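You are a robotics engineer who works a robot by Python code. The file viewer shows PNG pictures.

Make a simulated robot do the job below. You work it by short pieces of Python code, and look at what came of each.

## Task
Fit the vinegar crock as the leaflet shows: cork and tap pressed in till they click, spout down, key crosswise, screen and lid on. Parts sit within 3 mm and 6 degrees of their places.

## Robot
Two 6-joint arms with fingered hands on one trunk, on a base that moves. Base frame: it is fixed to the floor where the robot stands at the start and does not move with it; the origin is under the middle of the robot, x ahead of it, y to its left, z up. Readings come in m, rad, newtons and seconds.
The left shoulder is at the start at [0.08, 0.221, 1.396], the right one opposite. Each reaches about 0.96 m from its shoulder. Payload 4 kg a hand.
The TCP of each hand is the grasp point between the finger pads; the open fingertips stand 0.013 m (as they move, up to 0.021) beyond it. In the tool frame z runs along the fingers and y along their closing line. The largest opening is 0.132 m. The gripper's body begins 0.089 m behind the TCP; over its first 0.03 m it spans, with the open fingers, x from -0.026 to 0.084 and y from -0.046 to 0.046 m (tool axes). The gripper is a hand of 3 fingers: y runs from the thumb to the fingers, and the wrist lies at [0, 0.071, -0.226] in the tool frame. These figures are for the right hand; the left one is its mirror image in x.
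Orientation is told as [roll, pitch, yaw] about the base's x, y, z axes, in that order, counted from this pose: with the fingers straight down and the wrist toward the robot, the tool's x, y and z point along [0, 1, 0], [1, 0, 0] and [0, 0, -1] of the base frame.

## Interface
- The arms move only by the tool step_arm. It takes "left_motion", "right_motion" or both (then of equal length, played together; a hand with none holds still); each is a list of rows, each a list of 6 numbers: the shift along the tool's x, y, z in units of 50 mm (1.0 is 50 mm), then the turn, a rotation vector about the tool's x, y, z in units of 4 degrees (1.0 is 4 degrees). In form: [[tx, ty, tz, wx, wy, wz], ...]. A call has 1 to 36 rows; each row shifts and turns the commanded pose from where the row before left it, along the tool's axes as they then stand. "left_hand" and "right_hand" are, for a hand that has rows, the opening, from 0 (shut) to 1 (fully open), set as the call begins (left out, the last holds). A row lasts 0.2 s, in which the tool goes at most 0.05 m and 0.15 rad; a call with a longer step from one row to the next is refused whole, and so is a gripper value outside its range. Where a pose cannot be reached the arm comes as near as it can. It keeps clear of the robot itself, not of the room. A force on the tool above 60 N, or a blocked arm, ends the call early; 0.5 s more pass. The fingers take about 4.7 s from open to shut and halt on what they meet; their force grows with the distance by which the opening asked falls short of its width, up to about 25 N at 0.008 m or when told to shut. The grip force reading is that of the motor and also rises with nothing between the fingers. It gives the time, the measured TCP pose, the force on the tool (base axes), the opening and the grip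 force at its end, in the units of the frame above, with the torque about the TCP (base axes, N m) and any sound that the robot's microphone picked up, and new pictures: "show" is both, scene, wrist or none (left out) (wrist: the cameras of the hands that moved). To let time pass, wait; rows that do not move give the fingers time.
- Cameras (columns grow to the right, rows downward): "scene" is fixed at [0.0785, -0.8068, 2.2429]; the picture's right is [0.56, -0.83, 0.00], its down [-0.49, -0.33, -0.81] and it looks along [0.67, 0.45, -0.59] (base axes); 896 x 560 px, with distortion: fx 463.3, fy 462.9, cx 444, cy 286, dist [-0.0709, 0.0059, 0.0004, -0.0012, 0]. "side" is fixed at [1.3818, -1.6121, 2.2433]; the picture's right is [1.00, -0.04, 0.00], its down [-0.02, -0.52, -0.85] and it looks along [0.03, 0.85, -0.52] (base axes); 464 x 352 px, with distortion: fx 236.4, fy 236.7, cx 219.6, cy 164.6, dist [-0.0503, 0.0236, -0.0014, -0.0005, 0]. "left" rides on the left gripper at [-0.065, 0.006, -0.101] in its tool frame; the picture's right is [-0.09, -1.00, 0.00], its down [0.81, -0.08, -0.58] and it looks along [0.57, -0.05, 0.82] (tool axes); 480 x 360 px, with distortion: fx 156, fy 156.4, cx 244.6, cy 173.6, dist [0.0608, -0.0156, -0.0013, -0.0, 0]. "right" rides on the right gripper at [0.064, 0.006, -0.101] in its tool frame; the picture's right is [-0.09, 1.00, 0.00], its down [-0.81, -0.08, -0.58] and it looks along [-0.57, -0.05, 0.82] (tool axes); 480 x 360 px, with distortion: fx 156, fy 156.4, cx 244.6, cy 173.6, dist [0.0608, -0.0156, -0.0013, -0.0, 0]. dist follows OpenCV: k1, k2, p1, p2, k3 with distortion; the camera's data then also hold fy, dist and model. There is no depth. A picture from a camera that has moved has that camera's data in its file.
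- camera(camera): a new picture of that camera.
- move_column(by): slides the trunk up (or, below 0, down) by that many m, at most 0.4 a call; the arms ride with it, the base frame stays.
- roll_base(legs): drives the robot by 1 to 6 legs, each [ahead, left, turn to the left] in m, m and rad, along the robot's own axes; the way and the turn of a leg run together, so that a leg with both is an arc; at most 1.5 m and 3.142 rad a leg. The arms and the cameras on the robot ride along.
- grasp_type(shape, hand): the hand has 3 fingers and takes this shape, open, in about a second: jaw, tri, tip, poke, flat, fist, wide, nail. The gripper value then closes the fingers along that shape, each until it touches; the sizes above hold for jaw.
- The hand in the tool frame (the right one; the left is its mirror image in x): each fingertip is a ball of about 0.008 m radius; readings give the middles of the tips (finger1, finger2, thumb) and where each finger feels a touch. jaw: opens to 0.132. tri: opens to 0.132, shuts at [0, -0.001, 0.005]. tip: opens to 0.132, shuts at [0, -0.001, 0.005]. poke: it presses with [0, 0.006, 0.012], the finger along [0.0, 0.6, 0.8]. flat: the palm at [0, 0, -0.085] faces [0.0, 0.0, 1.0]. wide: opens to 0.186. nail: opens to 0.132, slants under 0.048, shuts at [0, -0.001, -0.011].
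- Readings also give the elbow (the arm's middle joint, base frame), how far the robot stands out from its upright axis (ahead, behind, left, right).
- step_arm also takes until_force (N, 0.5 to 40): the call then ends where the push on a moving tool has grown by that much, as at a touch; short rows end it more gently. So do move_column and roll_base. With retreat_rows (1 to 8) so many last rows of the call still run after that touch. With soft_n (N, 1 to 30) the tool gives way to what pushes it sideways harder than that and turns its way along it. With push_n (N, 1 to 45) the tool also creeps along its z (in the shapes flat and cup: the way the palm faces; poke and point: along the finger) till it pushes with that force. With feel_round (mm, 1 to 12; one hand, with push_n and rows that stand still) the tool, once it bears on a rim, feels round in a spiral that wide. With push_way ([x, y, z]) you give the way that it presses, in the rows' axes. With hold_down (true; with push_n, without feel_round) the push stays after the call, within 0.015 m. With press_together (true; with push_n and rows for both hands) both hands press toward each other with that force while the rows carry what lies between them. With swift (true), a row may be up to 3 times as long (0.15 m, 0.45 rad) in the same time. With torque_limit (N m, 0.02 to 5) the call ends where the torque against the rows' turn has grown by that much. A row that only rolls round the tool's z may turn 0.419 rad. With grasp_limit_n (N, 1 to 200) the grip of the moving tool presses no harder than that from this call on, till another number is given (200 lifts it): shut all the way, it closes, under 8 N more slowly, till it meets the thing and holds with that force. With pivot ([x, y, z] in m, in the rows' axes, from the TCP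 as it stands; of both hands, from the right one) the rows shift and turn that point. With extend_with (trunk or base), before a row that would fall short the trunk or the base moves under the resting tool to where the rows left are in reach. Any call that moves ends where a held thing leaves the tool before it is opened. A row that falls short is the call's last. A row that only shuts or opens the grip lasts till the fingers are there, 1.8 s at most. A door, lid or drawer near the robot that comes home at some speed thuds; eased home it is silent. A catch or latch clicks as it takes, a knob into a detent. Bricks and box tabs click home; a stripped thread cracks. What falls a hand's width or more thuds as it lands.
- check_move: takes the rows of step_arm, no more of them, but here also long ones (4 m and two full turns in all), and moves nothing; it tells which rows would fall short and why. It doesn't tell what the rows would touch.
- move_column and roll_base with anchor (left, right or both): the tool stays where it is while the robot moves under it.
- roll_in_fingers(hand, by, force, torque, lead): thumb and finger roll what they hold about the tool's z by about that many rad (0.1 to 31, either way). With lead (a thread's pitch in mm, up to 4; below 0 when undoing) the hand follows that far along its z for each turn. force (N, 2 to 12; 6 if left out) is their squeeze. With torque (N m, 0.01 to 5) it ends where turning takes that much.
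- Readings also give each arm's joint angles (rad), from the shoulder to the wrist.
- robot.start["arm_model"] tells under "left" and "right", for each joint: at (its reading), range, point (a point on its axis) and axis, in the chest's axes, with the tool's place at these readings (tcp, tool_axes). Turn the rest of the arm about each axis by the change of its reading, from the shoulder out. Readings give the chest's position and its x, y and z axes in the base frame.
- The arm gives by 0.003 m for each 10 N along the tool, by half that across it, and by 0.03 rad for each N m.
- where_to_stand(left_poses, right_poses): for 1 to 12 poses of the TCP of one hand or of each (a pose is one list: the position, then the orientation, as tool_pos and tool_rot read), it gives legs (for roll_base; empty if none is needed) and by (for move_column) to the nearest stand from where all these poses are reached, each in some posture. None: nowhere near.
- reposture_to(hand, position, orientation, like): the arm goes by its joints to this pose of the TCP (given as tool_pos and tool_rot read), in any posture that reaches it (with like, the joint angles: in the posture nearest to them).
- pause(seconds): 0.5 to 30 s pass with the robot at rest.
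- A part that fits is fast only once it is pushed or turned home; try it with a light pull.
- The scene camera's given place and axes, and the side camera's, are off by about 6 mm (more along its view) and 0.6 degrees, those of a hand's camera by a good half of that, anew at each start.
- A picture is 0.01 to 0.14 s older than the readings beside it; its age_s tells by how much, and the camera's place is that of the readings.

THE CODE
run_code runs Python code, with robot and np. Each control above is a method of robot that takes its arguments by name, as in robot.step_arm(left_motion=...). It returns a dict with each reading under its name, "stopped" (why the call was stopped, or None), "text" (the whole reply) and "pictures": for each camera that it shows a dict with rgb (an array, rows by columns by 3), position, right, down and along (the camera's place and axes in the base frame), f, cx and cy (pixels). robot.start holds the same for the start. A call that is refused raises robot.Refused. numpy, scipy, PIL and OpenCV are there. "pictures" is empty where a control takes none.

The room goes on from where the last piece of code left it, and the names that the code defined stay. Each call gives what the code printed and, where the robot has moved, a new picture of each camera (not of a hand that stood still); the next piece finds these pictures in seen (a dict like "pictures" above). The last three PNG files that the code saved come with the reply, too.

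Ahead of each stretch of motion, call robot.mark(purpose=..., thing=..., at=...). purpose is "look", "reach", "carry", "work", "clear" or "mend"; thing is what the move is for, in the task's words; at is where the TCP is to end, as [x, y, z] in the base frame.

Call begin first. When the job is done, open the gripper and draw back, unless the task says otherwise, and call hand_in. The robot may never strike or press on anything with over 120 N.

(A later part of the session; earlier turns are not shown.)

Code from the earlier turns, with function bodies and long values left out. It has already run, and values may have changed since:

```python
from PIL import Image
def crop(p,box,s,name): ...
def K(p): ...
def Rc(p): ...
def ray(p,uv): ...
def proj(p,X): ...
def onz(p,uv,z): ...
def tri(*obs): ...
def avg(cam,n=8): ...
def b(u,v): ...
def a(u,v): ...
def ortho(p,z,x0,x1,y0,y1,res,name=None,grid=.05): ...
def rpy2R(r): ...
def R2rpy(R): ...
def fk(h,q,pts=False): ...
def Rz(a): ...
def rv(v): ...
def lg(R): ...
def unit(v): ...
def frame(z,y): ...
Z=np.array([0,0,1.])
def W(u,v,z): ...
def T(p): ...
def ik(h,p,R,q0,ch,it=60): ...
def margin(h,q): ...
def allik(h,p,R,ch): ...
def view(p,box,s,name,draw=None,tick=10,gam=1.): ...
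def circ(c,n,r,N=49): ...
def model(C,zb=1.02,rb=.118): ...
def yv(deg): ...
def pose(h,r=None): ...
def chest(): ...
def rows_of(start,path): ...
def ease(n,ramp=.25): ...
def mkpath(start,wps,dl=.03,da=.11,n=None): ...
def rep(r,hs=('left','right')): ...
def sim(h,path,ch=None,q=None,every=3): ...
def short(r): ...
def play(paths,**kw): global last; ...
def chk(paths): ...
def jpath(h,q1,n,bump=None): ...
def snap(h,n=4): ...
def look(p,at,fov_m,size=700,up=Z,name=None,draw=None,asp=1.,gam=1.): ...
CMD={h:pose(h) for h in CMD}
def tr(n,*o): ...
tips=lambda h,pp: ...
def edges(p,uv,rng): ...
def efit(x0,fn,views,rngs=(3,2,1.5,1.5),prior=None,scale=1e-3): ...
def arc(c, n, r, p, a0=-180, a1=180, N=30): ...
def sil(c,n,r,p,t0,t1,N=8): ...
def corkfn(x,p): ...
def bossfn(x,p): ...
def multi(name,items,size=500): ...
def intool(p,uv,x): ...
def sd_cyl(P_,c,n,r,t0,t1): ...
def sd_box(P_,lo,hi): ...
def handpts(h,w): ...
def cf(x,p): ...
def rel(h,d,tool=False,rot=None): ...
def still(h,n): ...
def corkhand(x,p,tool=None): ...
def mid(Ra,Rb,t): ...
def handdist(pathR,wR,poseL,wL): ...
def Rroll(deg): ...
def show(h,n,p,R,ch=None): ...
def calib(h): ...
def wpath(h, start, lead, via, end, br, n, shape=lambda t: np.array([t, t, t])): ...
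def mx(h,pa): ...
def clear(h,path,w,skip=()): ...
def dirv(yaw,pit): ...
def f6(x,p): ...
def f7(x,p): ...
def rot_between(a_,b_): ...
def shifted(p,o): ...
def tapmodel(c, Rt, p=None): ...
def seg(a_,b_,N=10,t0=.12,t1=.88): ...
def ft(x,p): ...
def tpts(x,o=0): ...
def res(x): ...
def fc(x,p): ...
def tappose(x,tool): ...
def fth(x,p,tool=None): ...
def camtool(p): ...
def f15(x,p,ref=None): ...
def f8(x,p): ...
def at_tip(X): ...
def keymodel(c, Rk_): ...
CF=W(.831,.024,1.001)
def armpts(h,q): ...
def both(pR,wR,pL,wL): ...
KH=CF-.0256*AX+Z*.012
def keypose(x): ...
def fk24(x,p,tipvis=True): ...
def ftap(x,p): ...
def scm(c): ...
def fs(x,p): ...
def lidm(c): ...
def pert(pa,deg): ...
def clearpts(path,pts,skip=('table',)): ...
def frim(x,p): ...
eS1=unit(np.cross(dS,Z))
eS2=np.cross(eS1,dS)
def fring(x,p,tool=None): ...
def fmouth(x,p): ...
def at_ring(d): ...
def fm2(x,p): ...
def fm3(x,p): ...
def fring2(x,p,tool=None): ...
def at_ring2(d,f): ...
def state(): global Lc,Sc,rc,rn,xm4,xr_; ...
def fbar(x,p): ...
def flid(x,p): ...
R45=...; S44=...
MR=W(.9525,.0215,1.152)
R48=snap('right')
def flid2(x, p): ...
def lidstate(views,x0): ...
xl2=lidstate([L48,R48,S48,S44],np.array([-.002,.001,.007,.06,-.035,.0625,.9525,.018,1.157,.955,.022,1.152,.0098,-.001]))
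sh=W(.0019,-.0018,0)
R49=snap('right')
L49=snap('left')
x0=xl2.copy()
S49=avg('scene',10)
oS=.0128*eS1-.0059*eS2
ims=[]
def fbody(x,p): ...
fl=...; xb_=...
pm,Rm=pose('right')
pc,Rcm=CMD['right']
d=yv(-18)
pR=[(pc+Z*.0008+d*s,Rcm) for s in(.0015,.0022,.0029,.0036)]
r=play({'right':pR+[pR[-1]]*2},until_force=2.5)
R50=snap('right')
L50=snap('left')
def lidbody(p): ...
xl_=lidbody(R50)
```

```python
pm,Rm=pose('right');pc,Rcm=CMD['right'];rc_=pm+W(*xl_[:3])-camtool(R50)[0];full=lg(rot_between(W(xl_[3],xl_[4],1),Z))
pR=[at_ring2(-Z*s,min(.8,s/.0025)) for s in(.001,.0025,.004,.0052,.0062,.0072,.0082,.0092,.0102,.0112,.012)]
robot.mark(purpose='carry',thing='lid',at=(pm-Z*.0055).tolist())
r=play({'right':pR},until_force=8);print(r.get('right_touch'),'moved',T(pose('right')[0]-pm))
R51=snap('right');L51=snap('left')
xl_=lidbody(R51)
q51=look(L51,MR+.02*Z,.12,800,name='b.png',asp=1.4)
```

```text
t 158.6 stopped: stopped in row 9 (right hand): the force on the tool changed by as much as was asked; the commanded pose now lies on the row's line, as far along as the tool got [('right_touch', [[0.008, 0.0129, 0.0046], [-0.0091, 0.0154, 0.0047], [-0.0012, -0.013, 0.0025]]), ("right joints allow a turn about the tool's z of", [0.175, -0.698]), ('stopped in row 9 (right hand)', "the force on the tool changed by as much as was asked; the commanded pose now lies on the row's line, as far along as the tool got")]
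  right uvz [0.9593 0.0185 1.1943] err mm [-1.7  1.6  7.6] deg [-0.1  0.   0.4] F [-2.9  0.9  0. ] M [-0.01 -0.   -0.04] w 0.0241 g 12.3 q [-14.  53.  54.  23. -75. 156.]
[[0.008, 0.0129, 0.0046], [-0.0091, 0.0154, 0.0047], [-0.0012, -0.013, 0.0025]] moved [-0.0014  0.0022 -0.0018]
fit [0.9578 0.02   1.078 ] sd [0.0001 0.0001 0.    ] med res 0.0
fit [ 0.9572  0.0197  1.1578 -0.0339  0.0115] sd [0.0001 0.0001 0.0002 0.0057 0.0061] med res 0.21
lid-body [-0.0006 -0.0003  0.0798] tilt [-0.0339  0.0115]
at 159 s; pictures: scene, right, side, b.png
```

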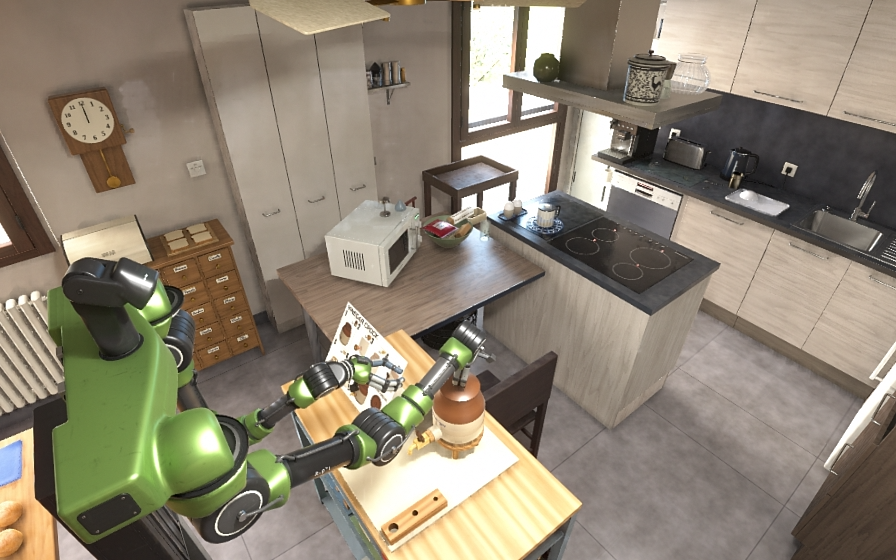

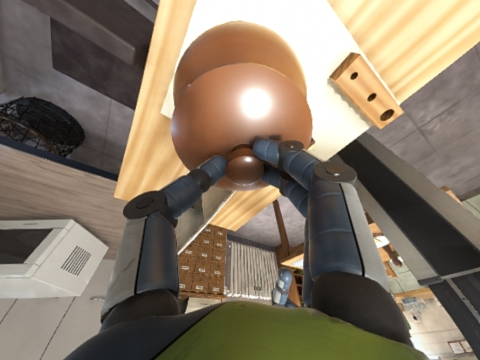

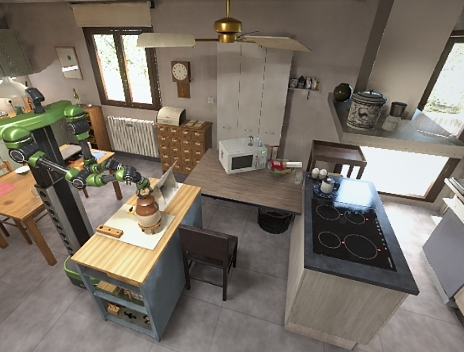

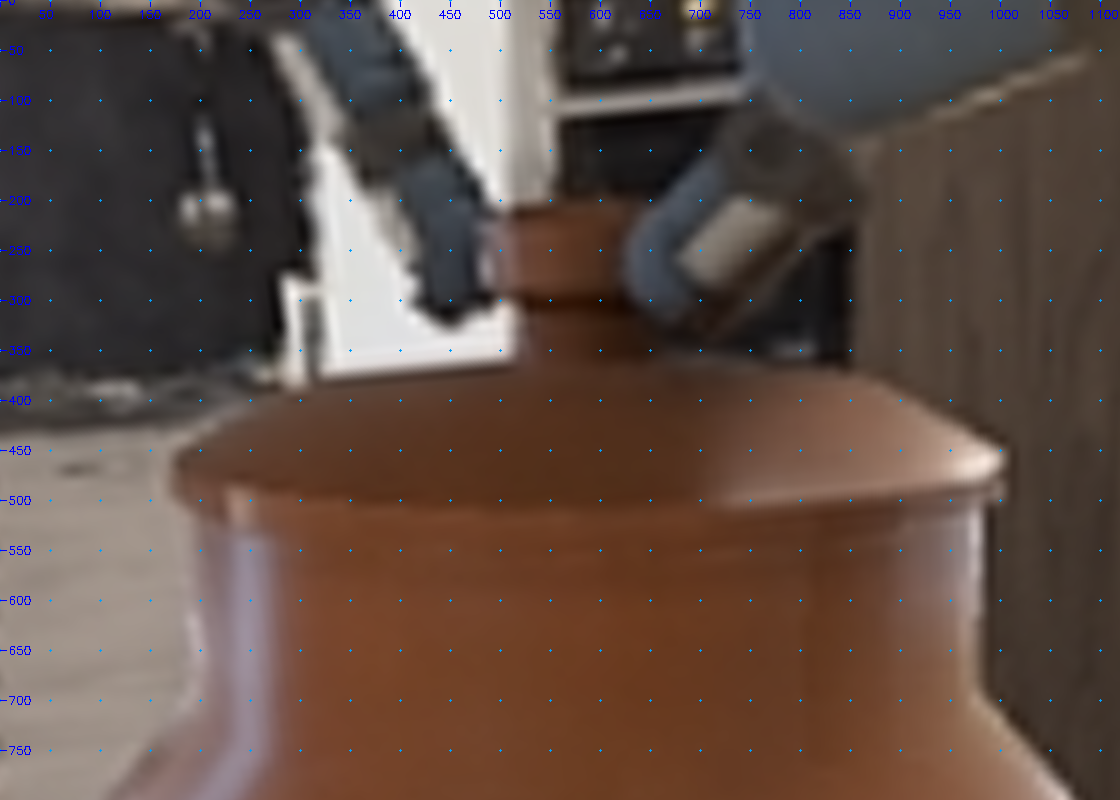

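```python
pc,Rcm=CMD['right']
Rend=(W(.80,-.16,1.26),Rcm)
robot.mark(purpose='clear',thing='lid',at=Rend[0].tolist())
r=play({'right':still('right',1)},right_hand=.052/.132);print(r.get('right_touch'))
if not r.get('right_touch') and r['right_gripper_width']>.045:
    r=play({'right':mkpath(CMD['right'],[(pc+W(-.002,-.002,.035),Rcm)],n=3)})
R52=snap('right');L52=snap('left');S52=snap('scene')
xb_=efit([.957,.021,1.078],fbody,[R52],rngs=(4,3,2,1.2),prior=lambda x:np.tile((x[2:]-1.078)/.0001/10,100))
xl_=efit([.957,.02,1.157,-.01,0],fl,[R52],rngs=(4,3,2,1.5,1.2));print(xl_[:3]-xb_)
xl0=efit([.922,-.096,.886,0,0],fl,[R45],rngs=(4,3,2,1.5,1.2))
q52=look(L52,MR+.02*Z,.12,800,name='b.png',asp=1.4,gam=.75,draw=[circ(W(.9527,.0168,1.1596),Z,.0622)])
```

```text
t 159.9 stopped: None [('left_mean force', [0.17, 0.08, -0.42]), ('right_mean force', [-0.49, 0.69, 0.63]), ("right joints allow a turn about the tool's z of", [0.175, -0.698])]
  right uvz [0.9587 0.017  1.1922] err mm [-0.6 -1.5 -2.1] deg [-0.  -0.2  0. ] F [-0.5 -0.1 -0.4] M [ 0.02 -0.03 -0.01] w 0.0508 g 0.0 q [-13.  53.  54.  23. -75. 156.]
None
t 161.0 stopped: None [("right joints allow a turn about the tool's z of", [0.175, -0.873])]
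  right uvz [0.9578 0.0156 1.2295] err mm [ 0.5 -1.   0.2] deg [-0.  -0.2  0. ] F [-0.3 -0.1 -0.6] M [-0.02  0.02 -0.02] w 0.0511 g 0.0 q [-13.  54.  58.  22. -80. 158.]
fit [0.9585 0.0204 1.078 ] sd [0.0001 0.0001 0.    ] med res 0.0
fit [ 0.9581  0.0203  1.1577 -0.0369  0.0072] sd [0.0001 0.0001 0.0003 0.0071 0.0074] med res 0.15
[-0.0004 -0.0001  0.0797]
fit [ 0.9229 -0.0968  0.8858 -0.0142  0.0211] sd [0.0001 0.0001 0.0002 0.0068 0.0052] med res 0.2
at 161 s; pictures: scene, right, side, b.png
```

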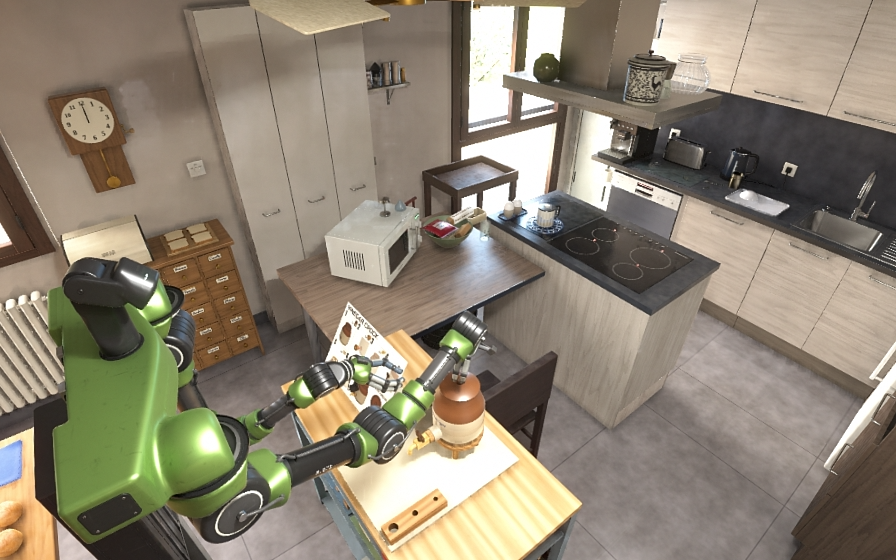

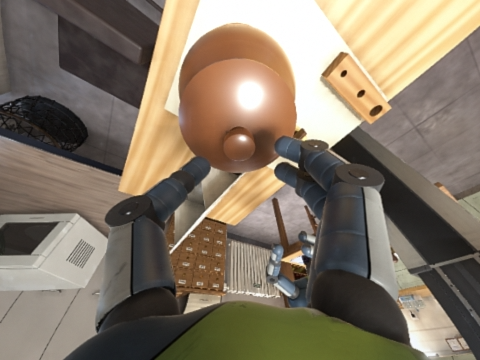

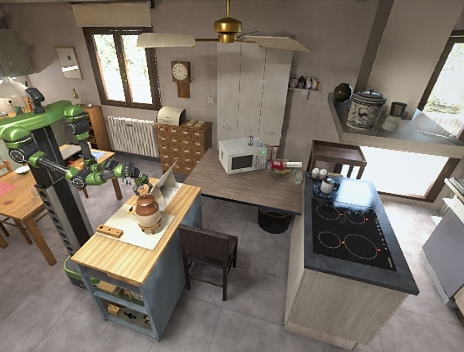

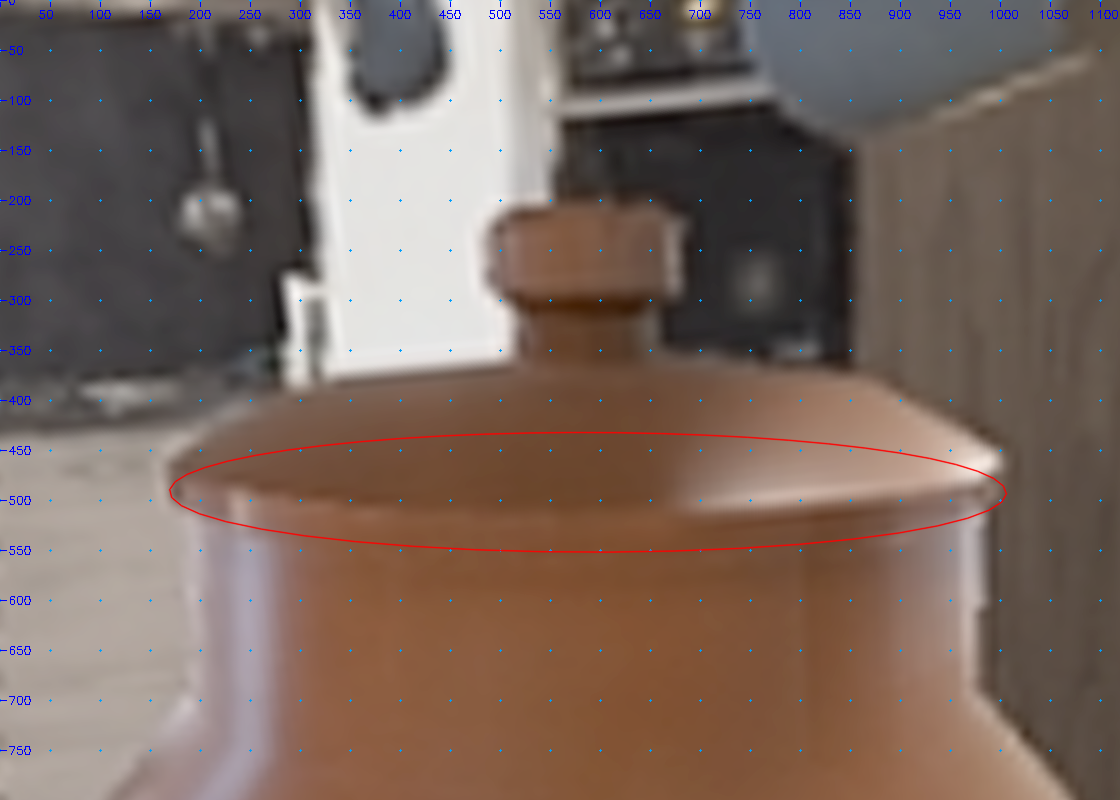

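```python
print(T(CMD['right'][0]), CMD['right'][1])
print(Rcm)
Rend=(W(.80,-.16,1.26),Rcm)
pR=mkpath(CMD['right'],[Rend]); print(len(pR))
sim('right',pR)
print(chk({'right':pR}))
```

```text
[0.9573 0.0165 1.2293] [[ 0.3494 -0.9338 -0.0767]
 [-0.9273 -0.3564  0.1148]
 [-0.1345  0.031  -0.9904]]
[[ 0.3494 -0.9338 -0.0767]
 [-0.9273 -0.3564  0.1148]
 [-0.1345  0.031  -0.9904]]
10
0 [0.951 0.009 1.231] wrist [ 0.921 -0.055  1.456] elbow [ 0.6  -0.12  1.36] [-13.  54.  59.  23. -81. 158.] 0.0000
3 [ 0.898 -0.05   1.241] wrist [ 0.868 -0.114  1.467] elbow [ 0.57 -0.15  1.31] [ -8.  44.  80.  25. -92. 159.] 0.0000
6 [ 0.84  -0.115  1.252] wrist [ 0.811 -0.179  1.478] elbow [ 0.53 -0.19  1.27] [  -2.   37.   96.   28. -103.  159.] 0.0000
9 [ 0.8  -0.16  1.26] wrist [ 0.771 -0.224  1.486] elbow [ 0.51 -0.21  1.26] [   3.   33.  105.   32. -109.  158.] 0.0001
margin 5.9 max step 7.7
check: every row is in reach
True
at 161 s; pictures: scene, side
```

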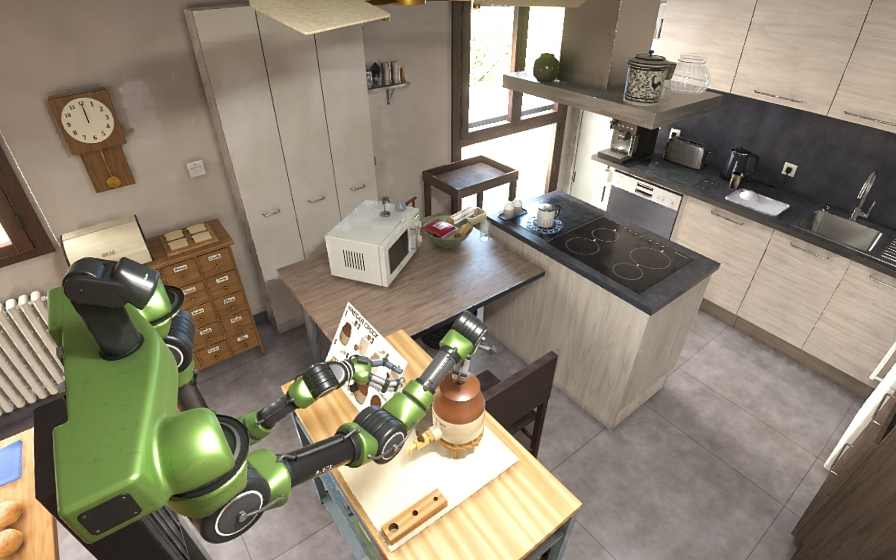

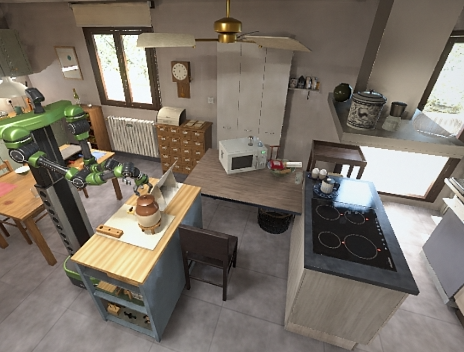

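```python
robot.mark(purpose="clear", thing="lid", at=[float(x) for x in Rend[0]])
pR=mkpath(CMD['right'],[(W(.93,-.014,1.25),Rcm),Rend])
if chk({'right':pR}):
    r=play({'right':pR}, right_hand=0.6)
    print(r['text'] if isinstance(r,dict) else r)
```

```text
check: every row is in reach
t 163.8 stopped: None [("right joints allow a turn about the tool's z of", [0.349, -0.349])]
  right uvz [ 0.8008 -0.1601  1.2584] err mm [ 0.8 -0.1 -1.6] deg [ 0.1 -0.2  0.1] F [-0.2 -0.6  0.4] M [ 0.    0.   -0.03] w 0.079 g 0.2 q [   3.   32.  107.   32. -109.  158.]
time_s: 163.8
left_tool_pos: [0.7919, -0.1548, 1.2235]
left_tool_rot: [1.182, -0.001, -2.431]
left_ft_force: [-1.3, 0.9, -0.5]
left_ft_torque: [-0.01, -0.02, 0.0]
left_gripper_width: 0.0258
left_finger_force: 0.0
left_shape: jaw
left_fingertips: [[-0.0126, 0.0214, 0.0051], [0.0118, 0.0204, 0.0047], [-0.0001, -0.0214, 0.0042]]
left_joint angles: [-0.291, -0.12, 0.0, 2.208, -0.613, -0.948, -1.278]
left_elbow: [0.3446, 0.1467, 1.1745]
right_tool_pos: [0.705, -0.4121, 1.2584]
right_tool_rot: [-0.133, -0.027, -2.775]
right_ft_force: [-0.4, -0.5, 0.4]
right_ft_torque: [0.0, 0.0, -0.03]
right_gripper_width: 0.079
right_finger_force: 0.2
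right_shape: jaw
right_fingertips: [[0.0119, 0.0473, 0.0053], [-0.0112, 0.0484, 0.005], [0.0001, -0.0479, 0.0037]]
right_joint angles: [0.052, 0.56, 0.0, 1.861, 0.56, -1.906, 2.761]
right_elbow: [0.4135, -0.3621, 1.2515]
right joints allow a turn about the tool's z of: [0.349, -0.349]
trunk travel left (down, up): [-0.804, 0.036]
robot x, y, heading: [0.203, -0.041, -0.345]
stands out: [0.671, 0.29, 0.31, 0.304]
chest position: [0.2047, -0.0416, 1.5506]
chest axes: [[0.9422, -0.3351, -0.0024], [0.3351, 0.9422, 0.0002], [0.0022, -0.001, 1.0]]
at 164 s; pictures: scene, right, side
```

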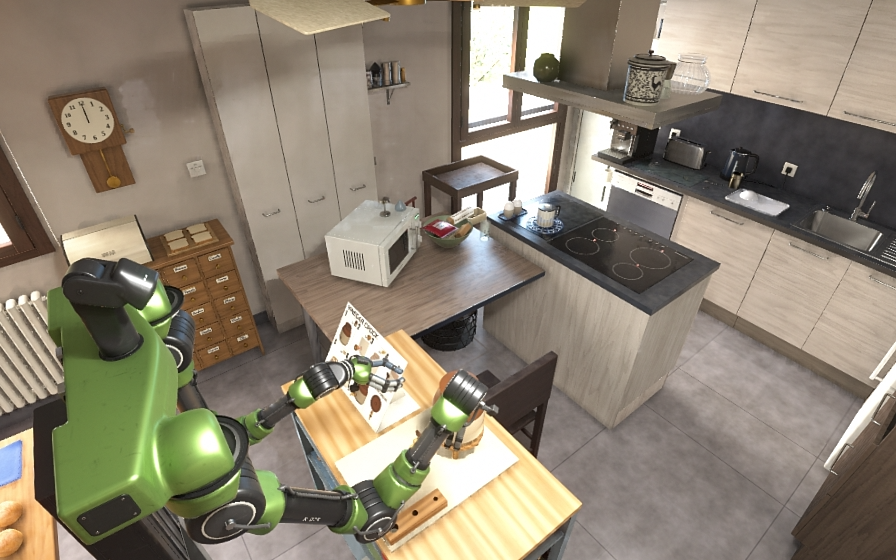

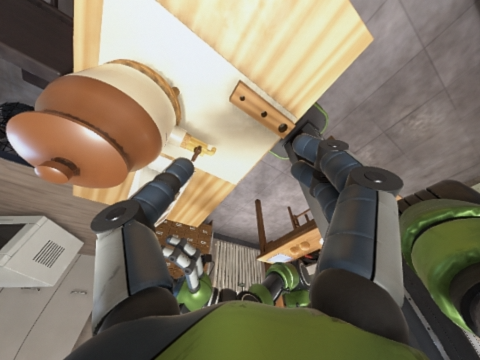

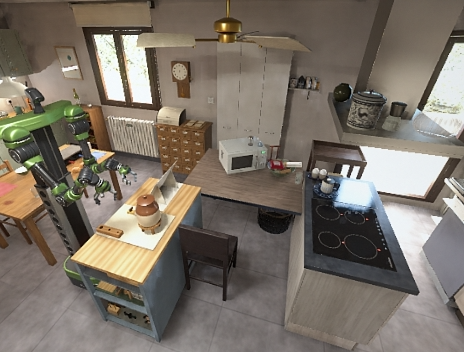

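```python
pr=snap('right'); pl=snap('left'); ps=snap('scene')
print(T(CF), T(KH))
a=look(pr,(CF+KH)/2,0.16,700,name='fin_r_tap.png')
b=look(pr,W(.92,.022,1.08),0.40,800,name='fin_r_all.png')
c=look(pl,W(.90,.022,1.08),0.45,800,name='fin_l_all.png')
```

```text
[0.831 0.024 1.001] [0.8054 0.0243 1.013 ]
at 164 s; pictures: fin_r_tap.png, fin_r_all.png, fin_l_all.png
```

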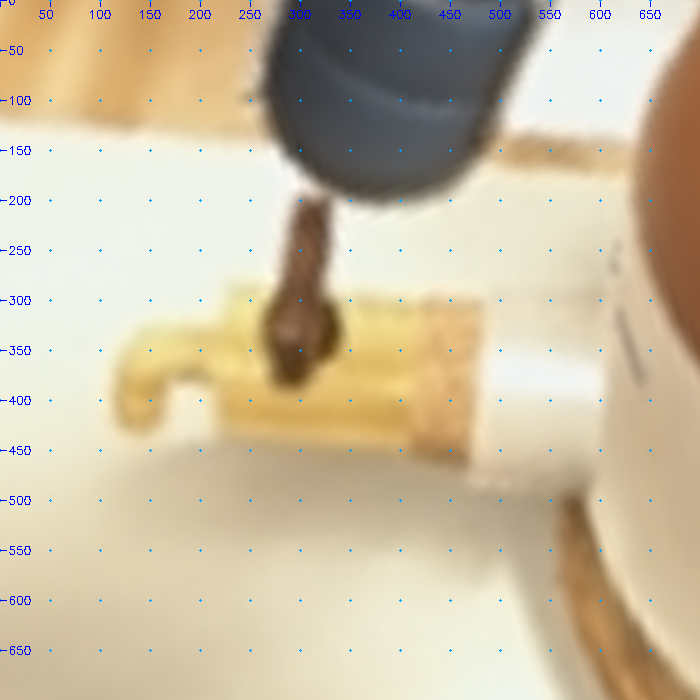

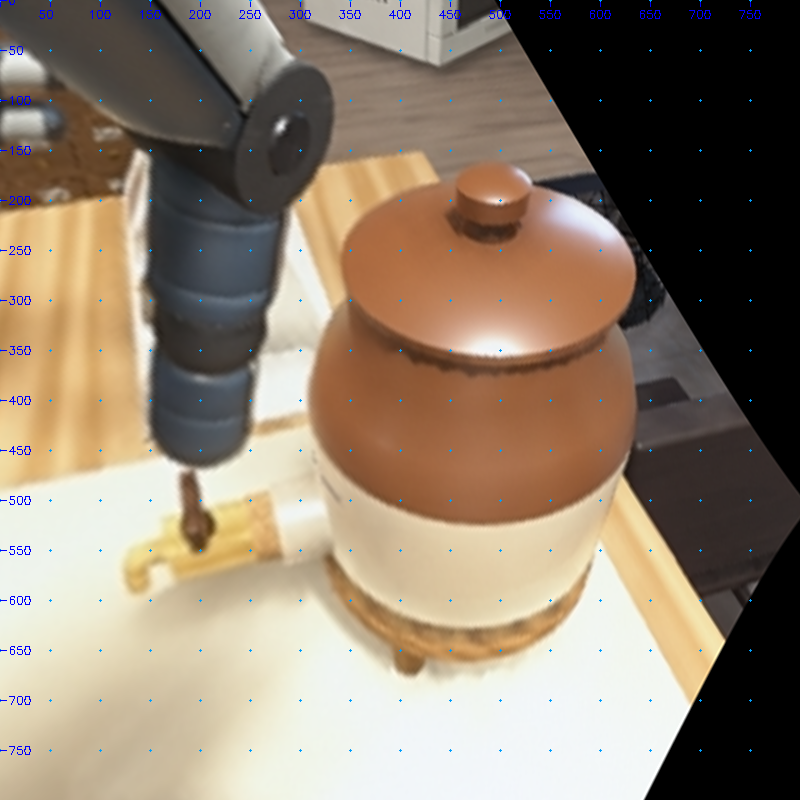

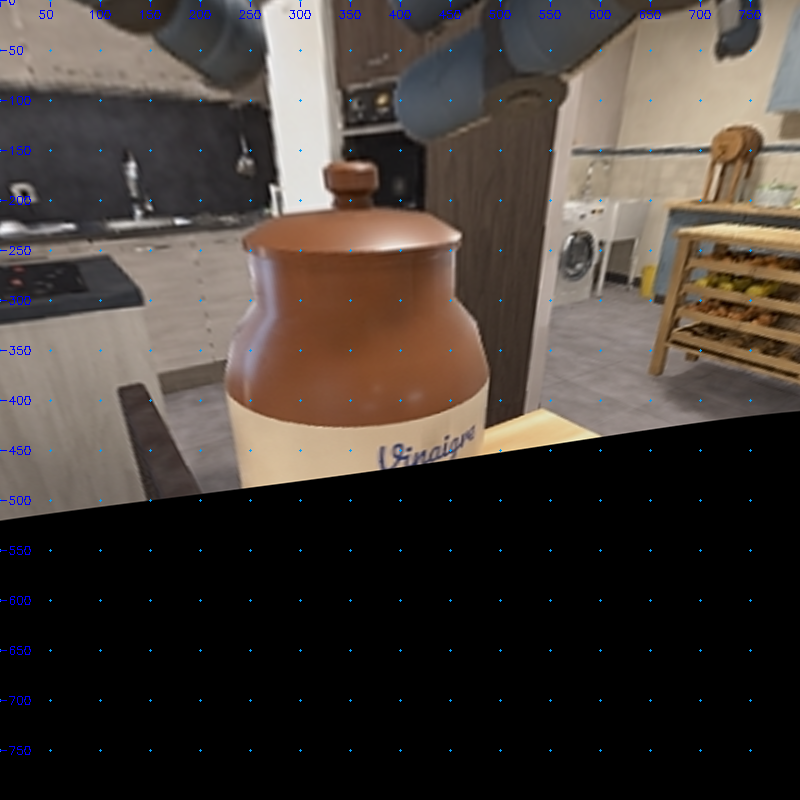

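Request:
hand_in()

```text
Handed in.
```

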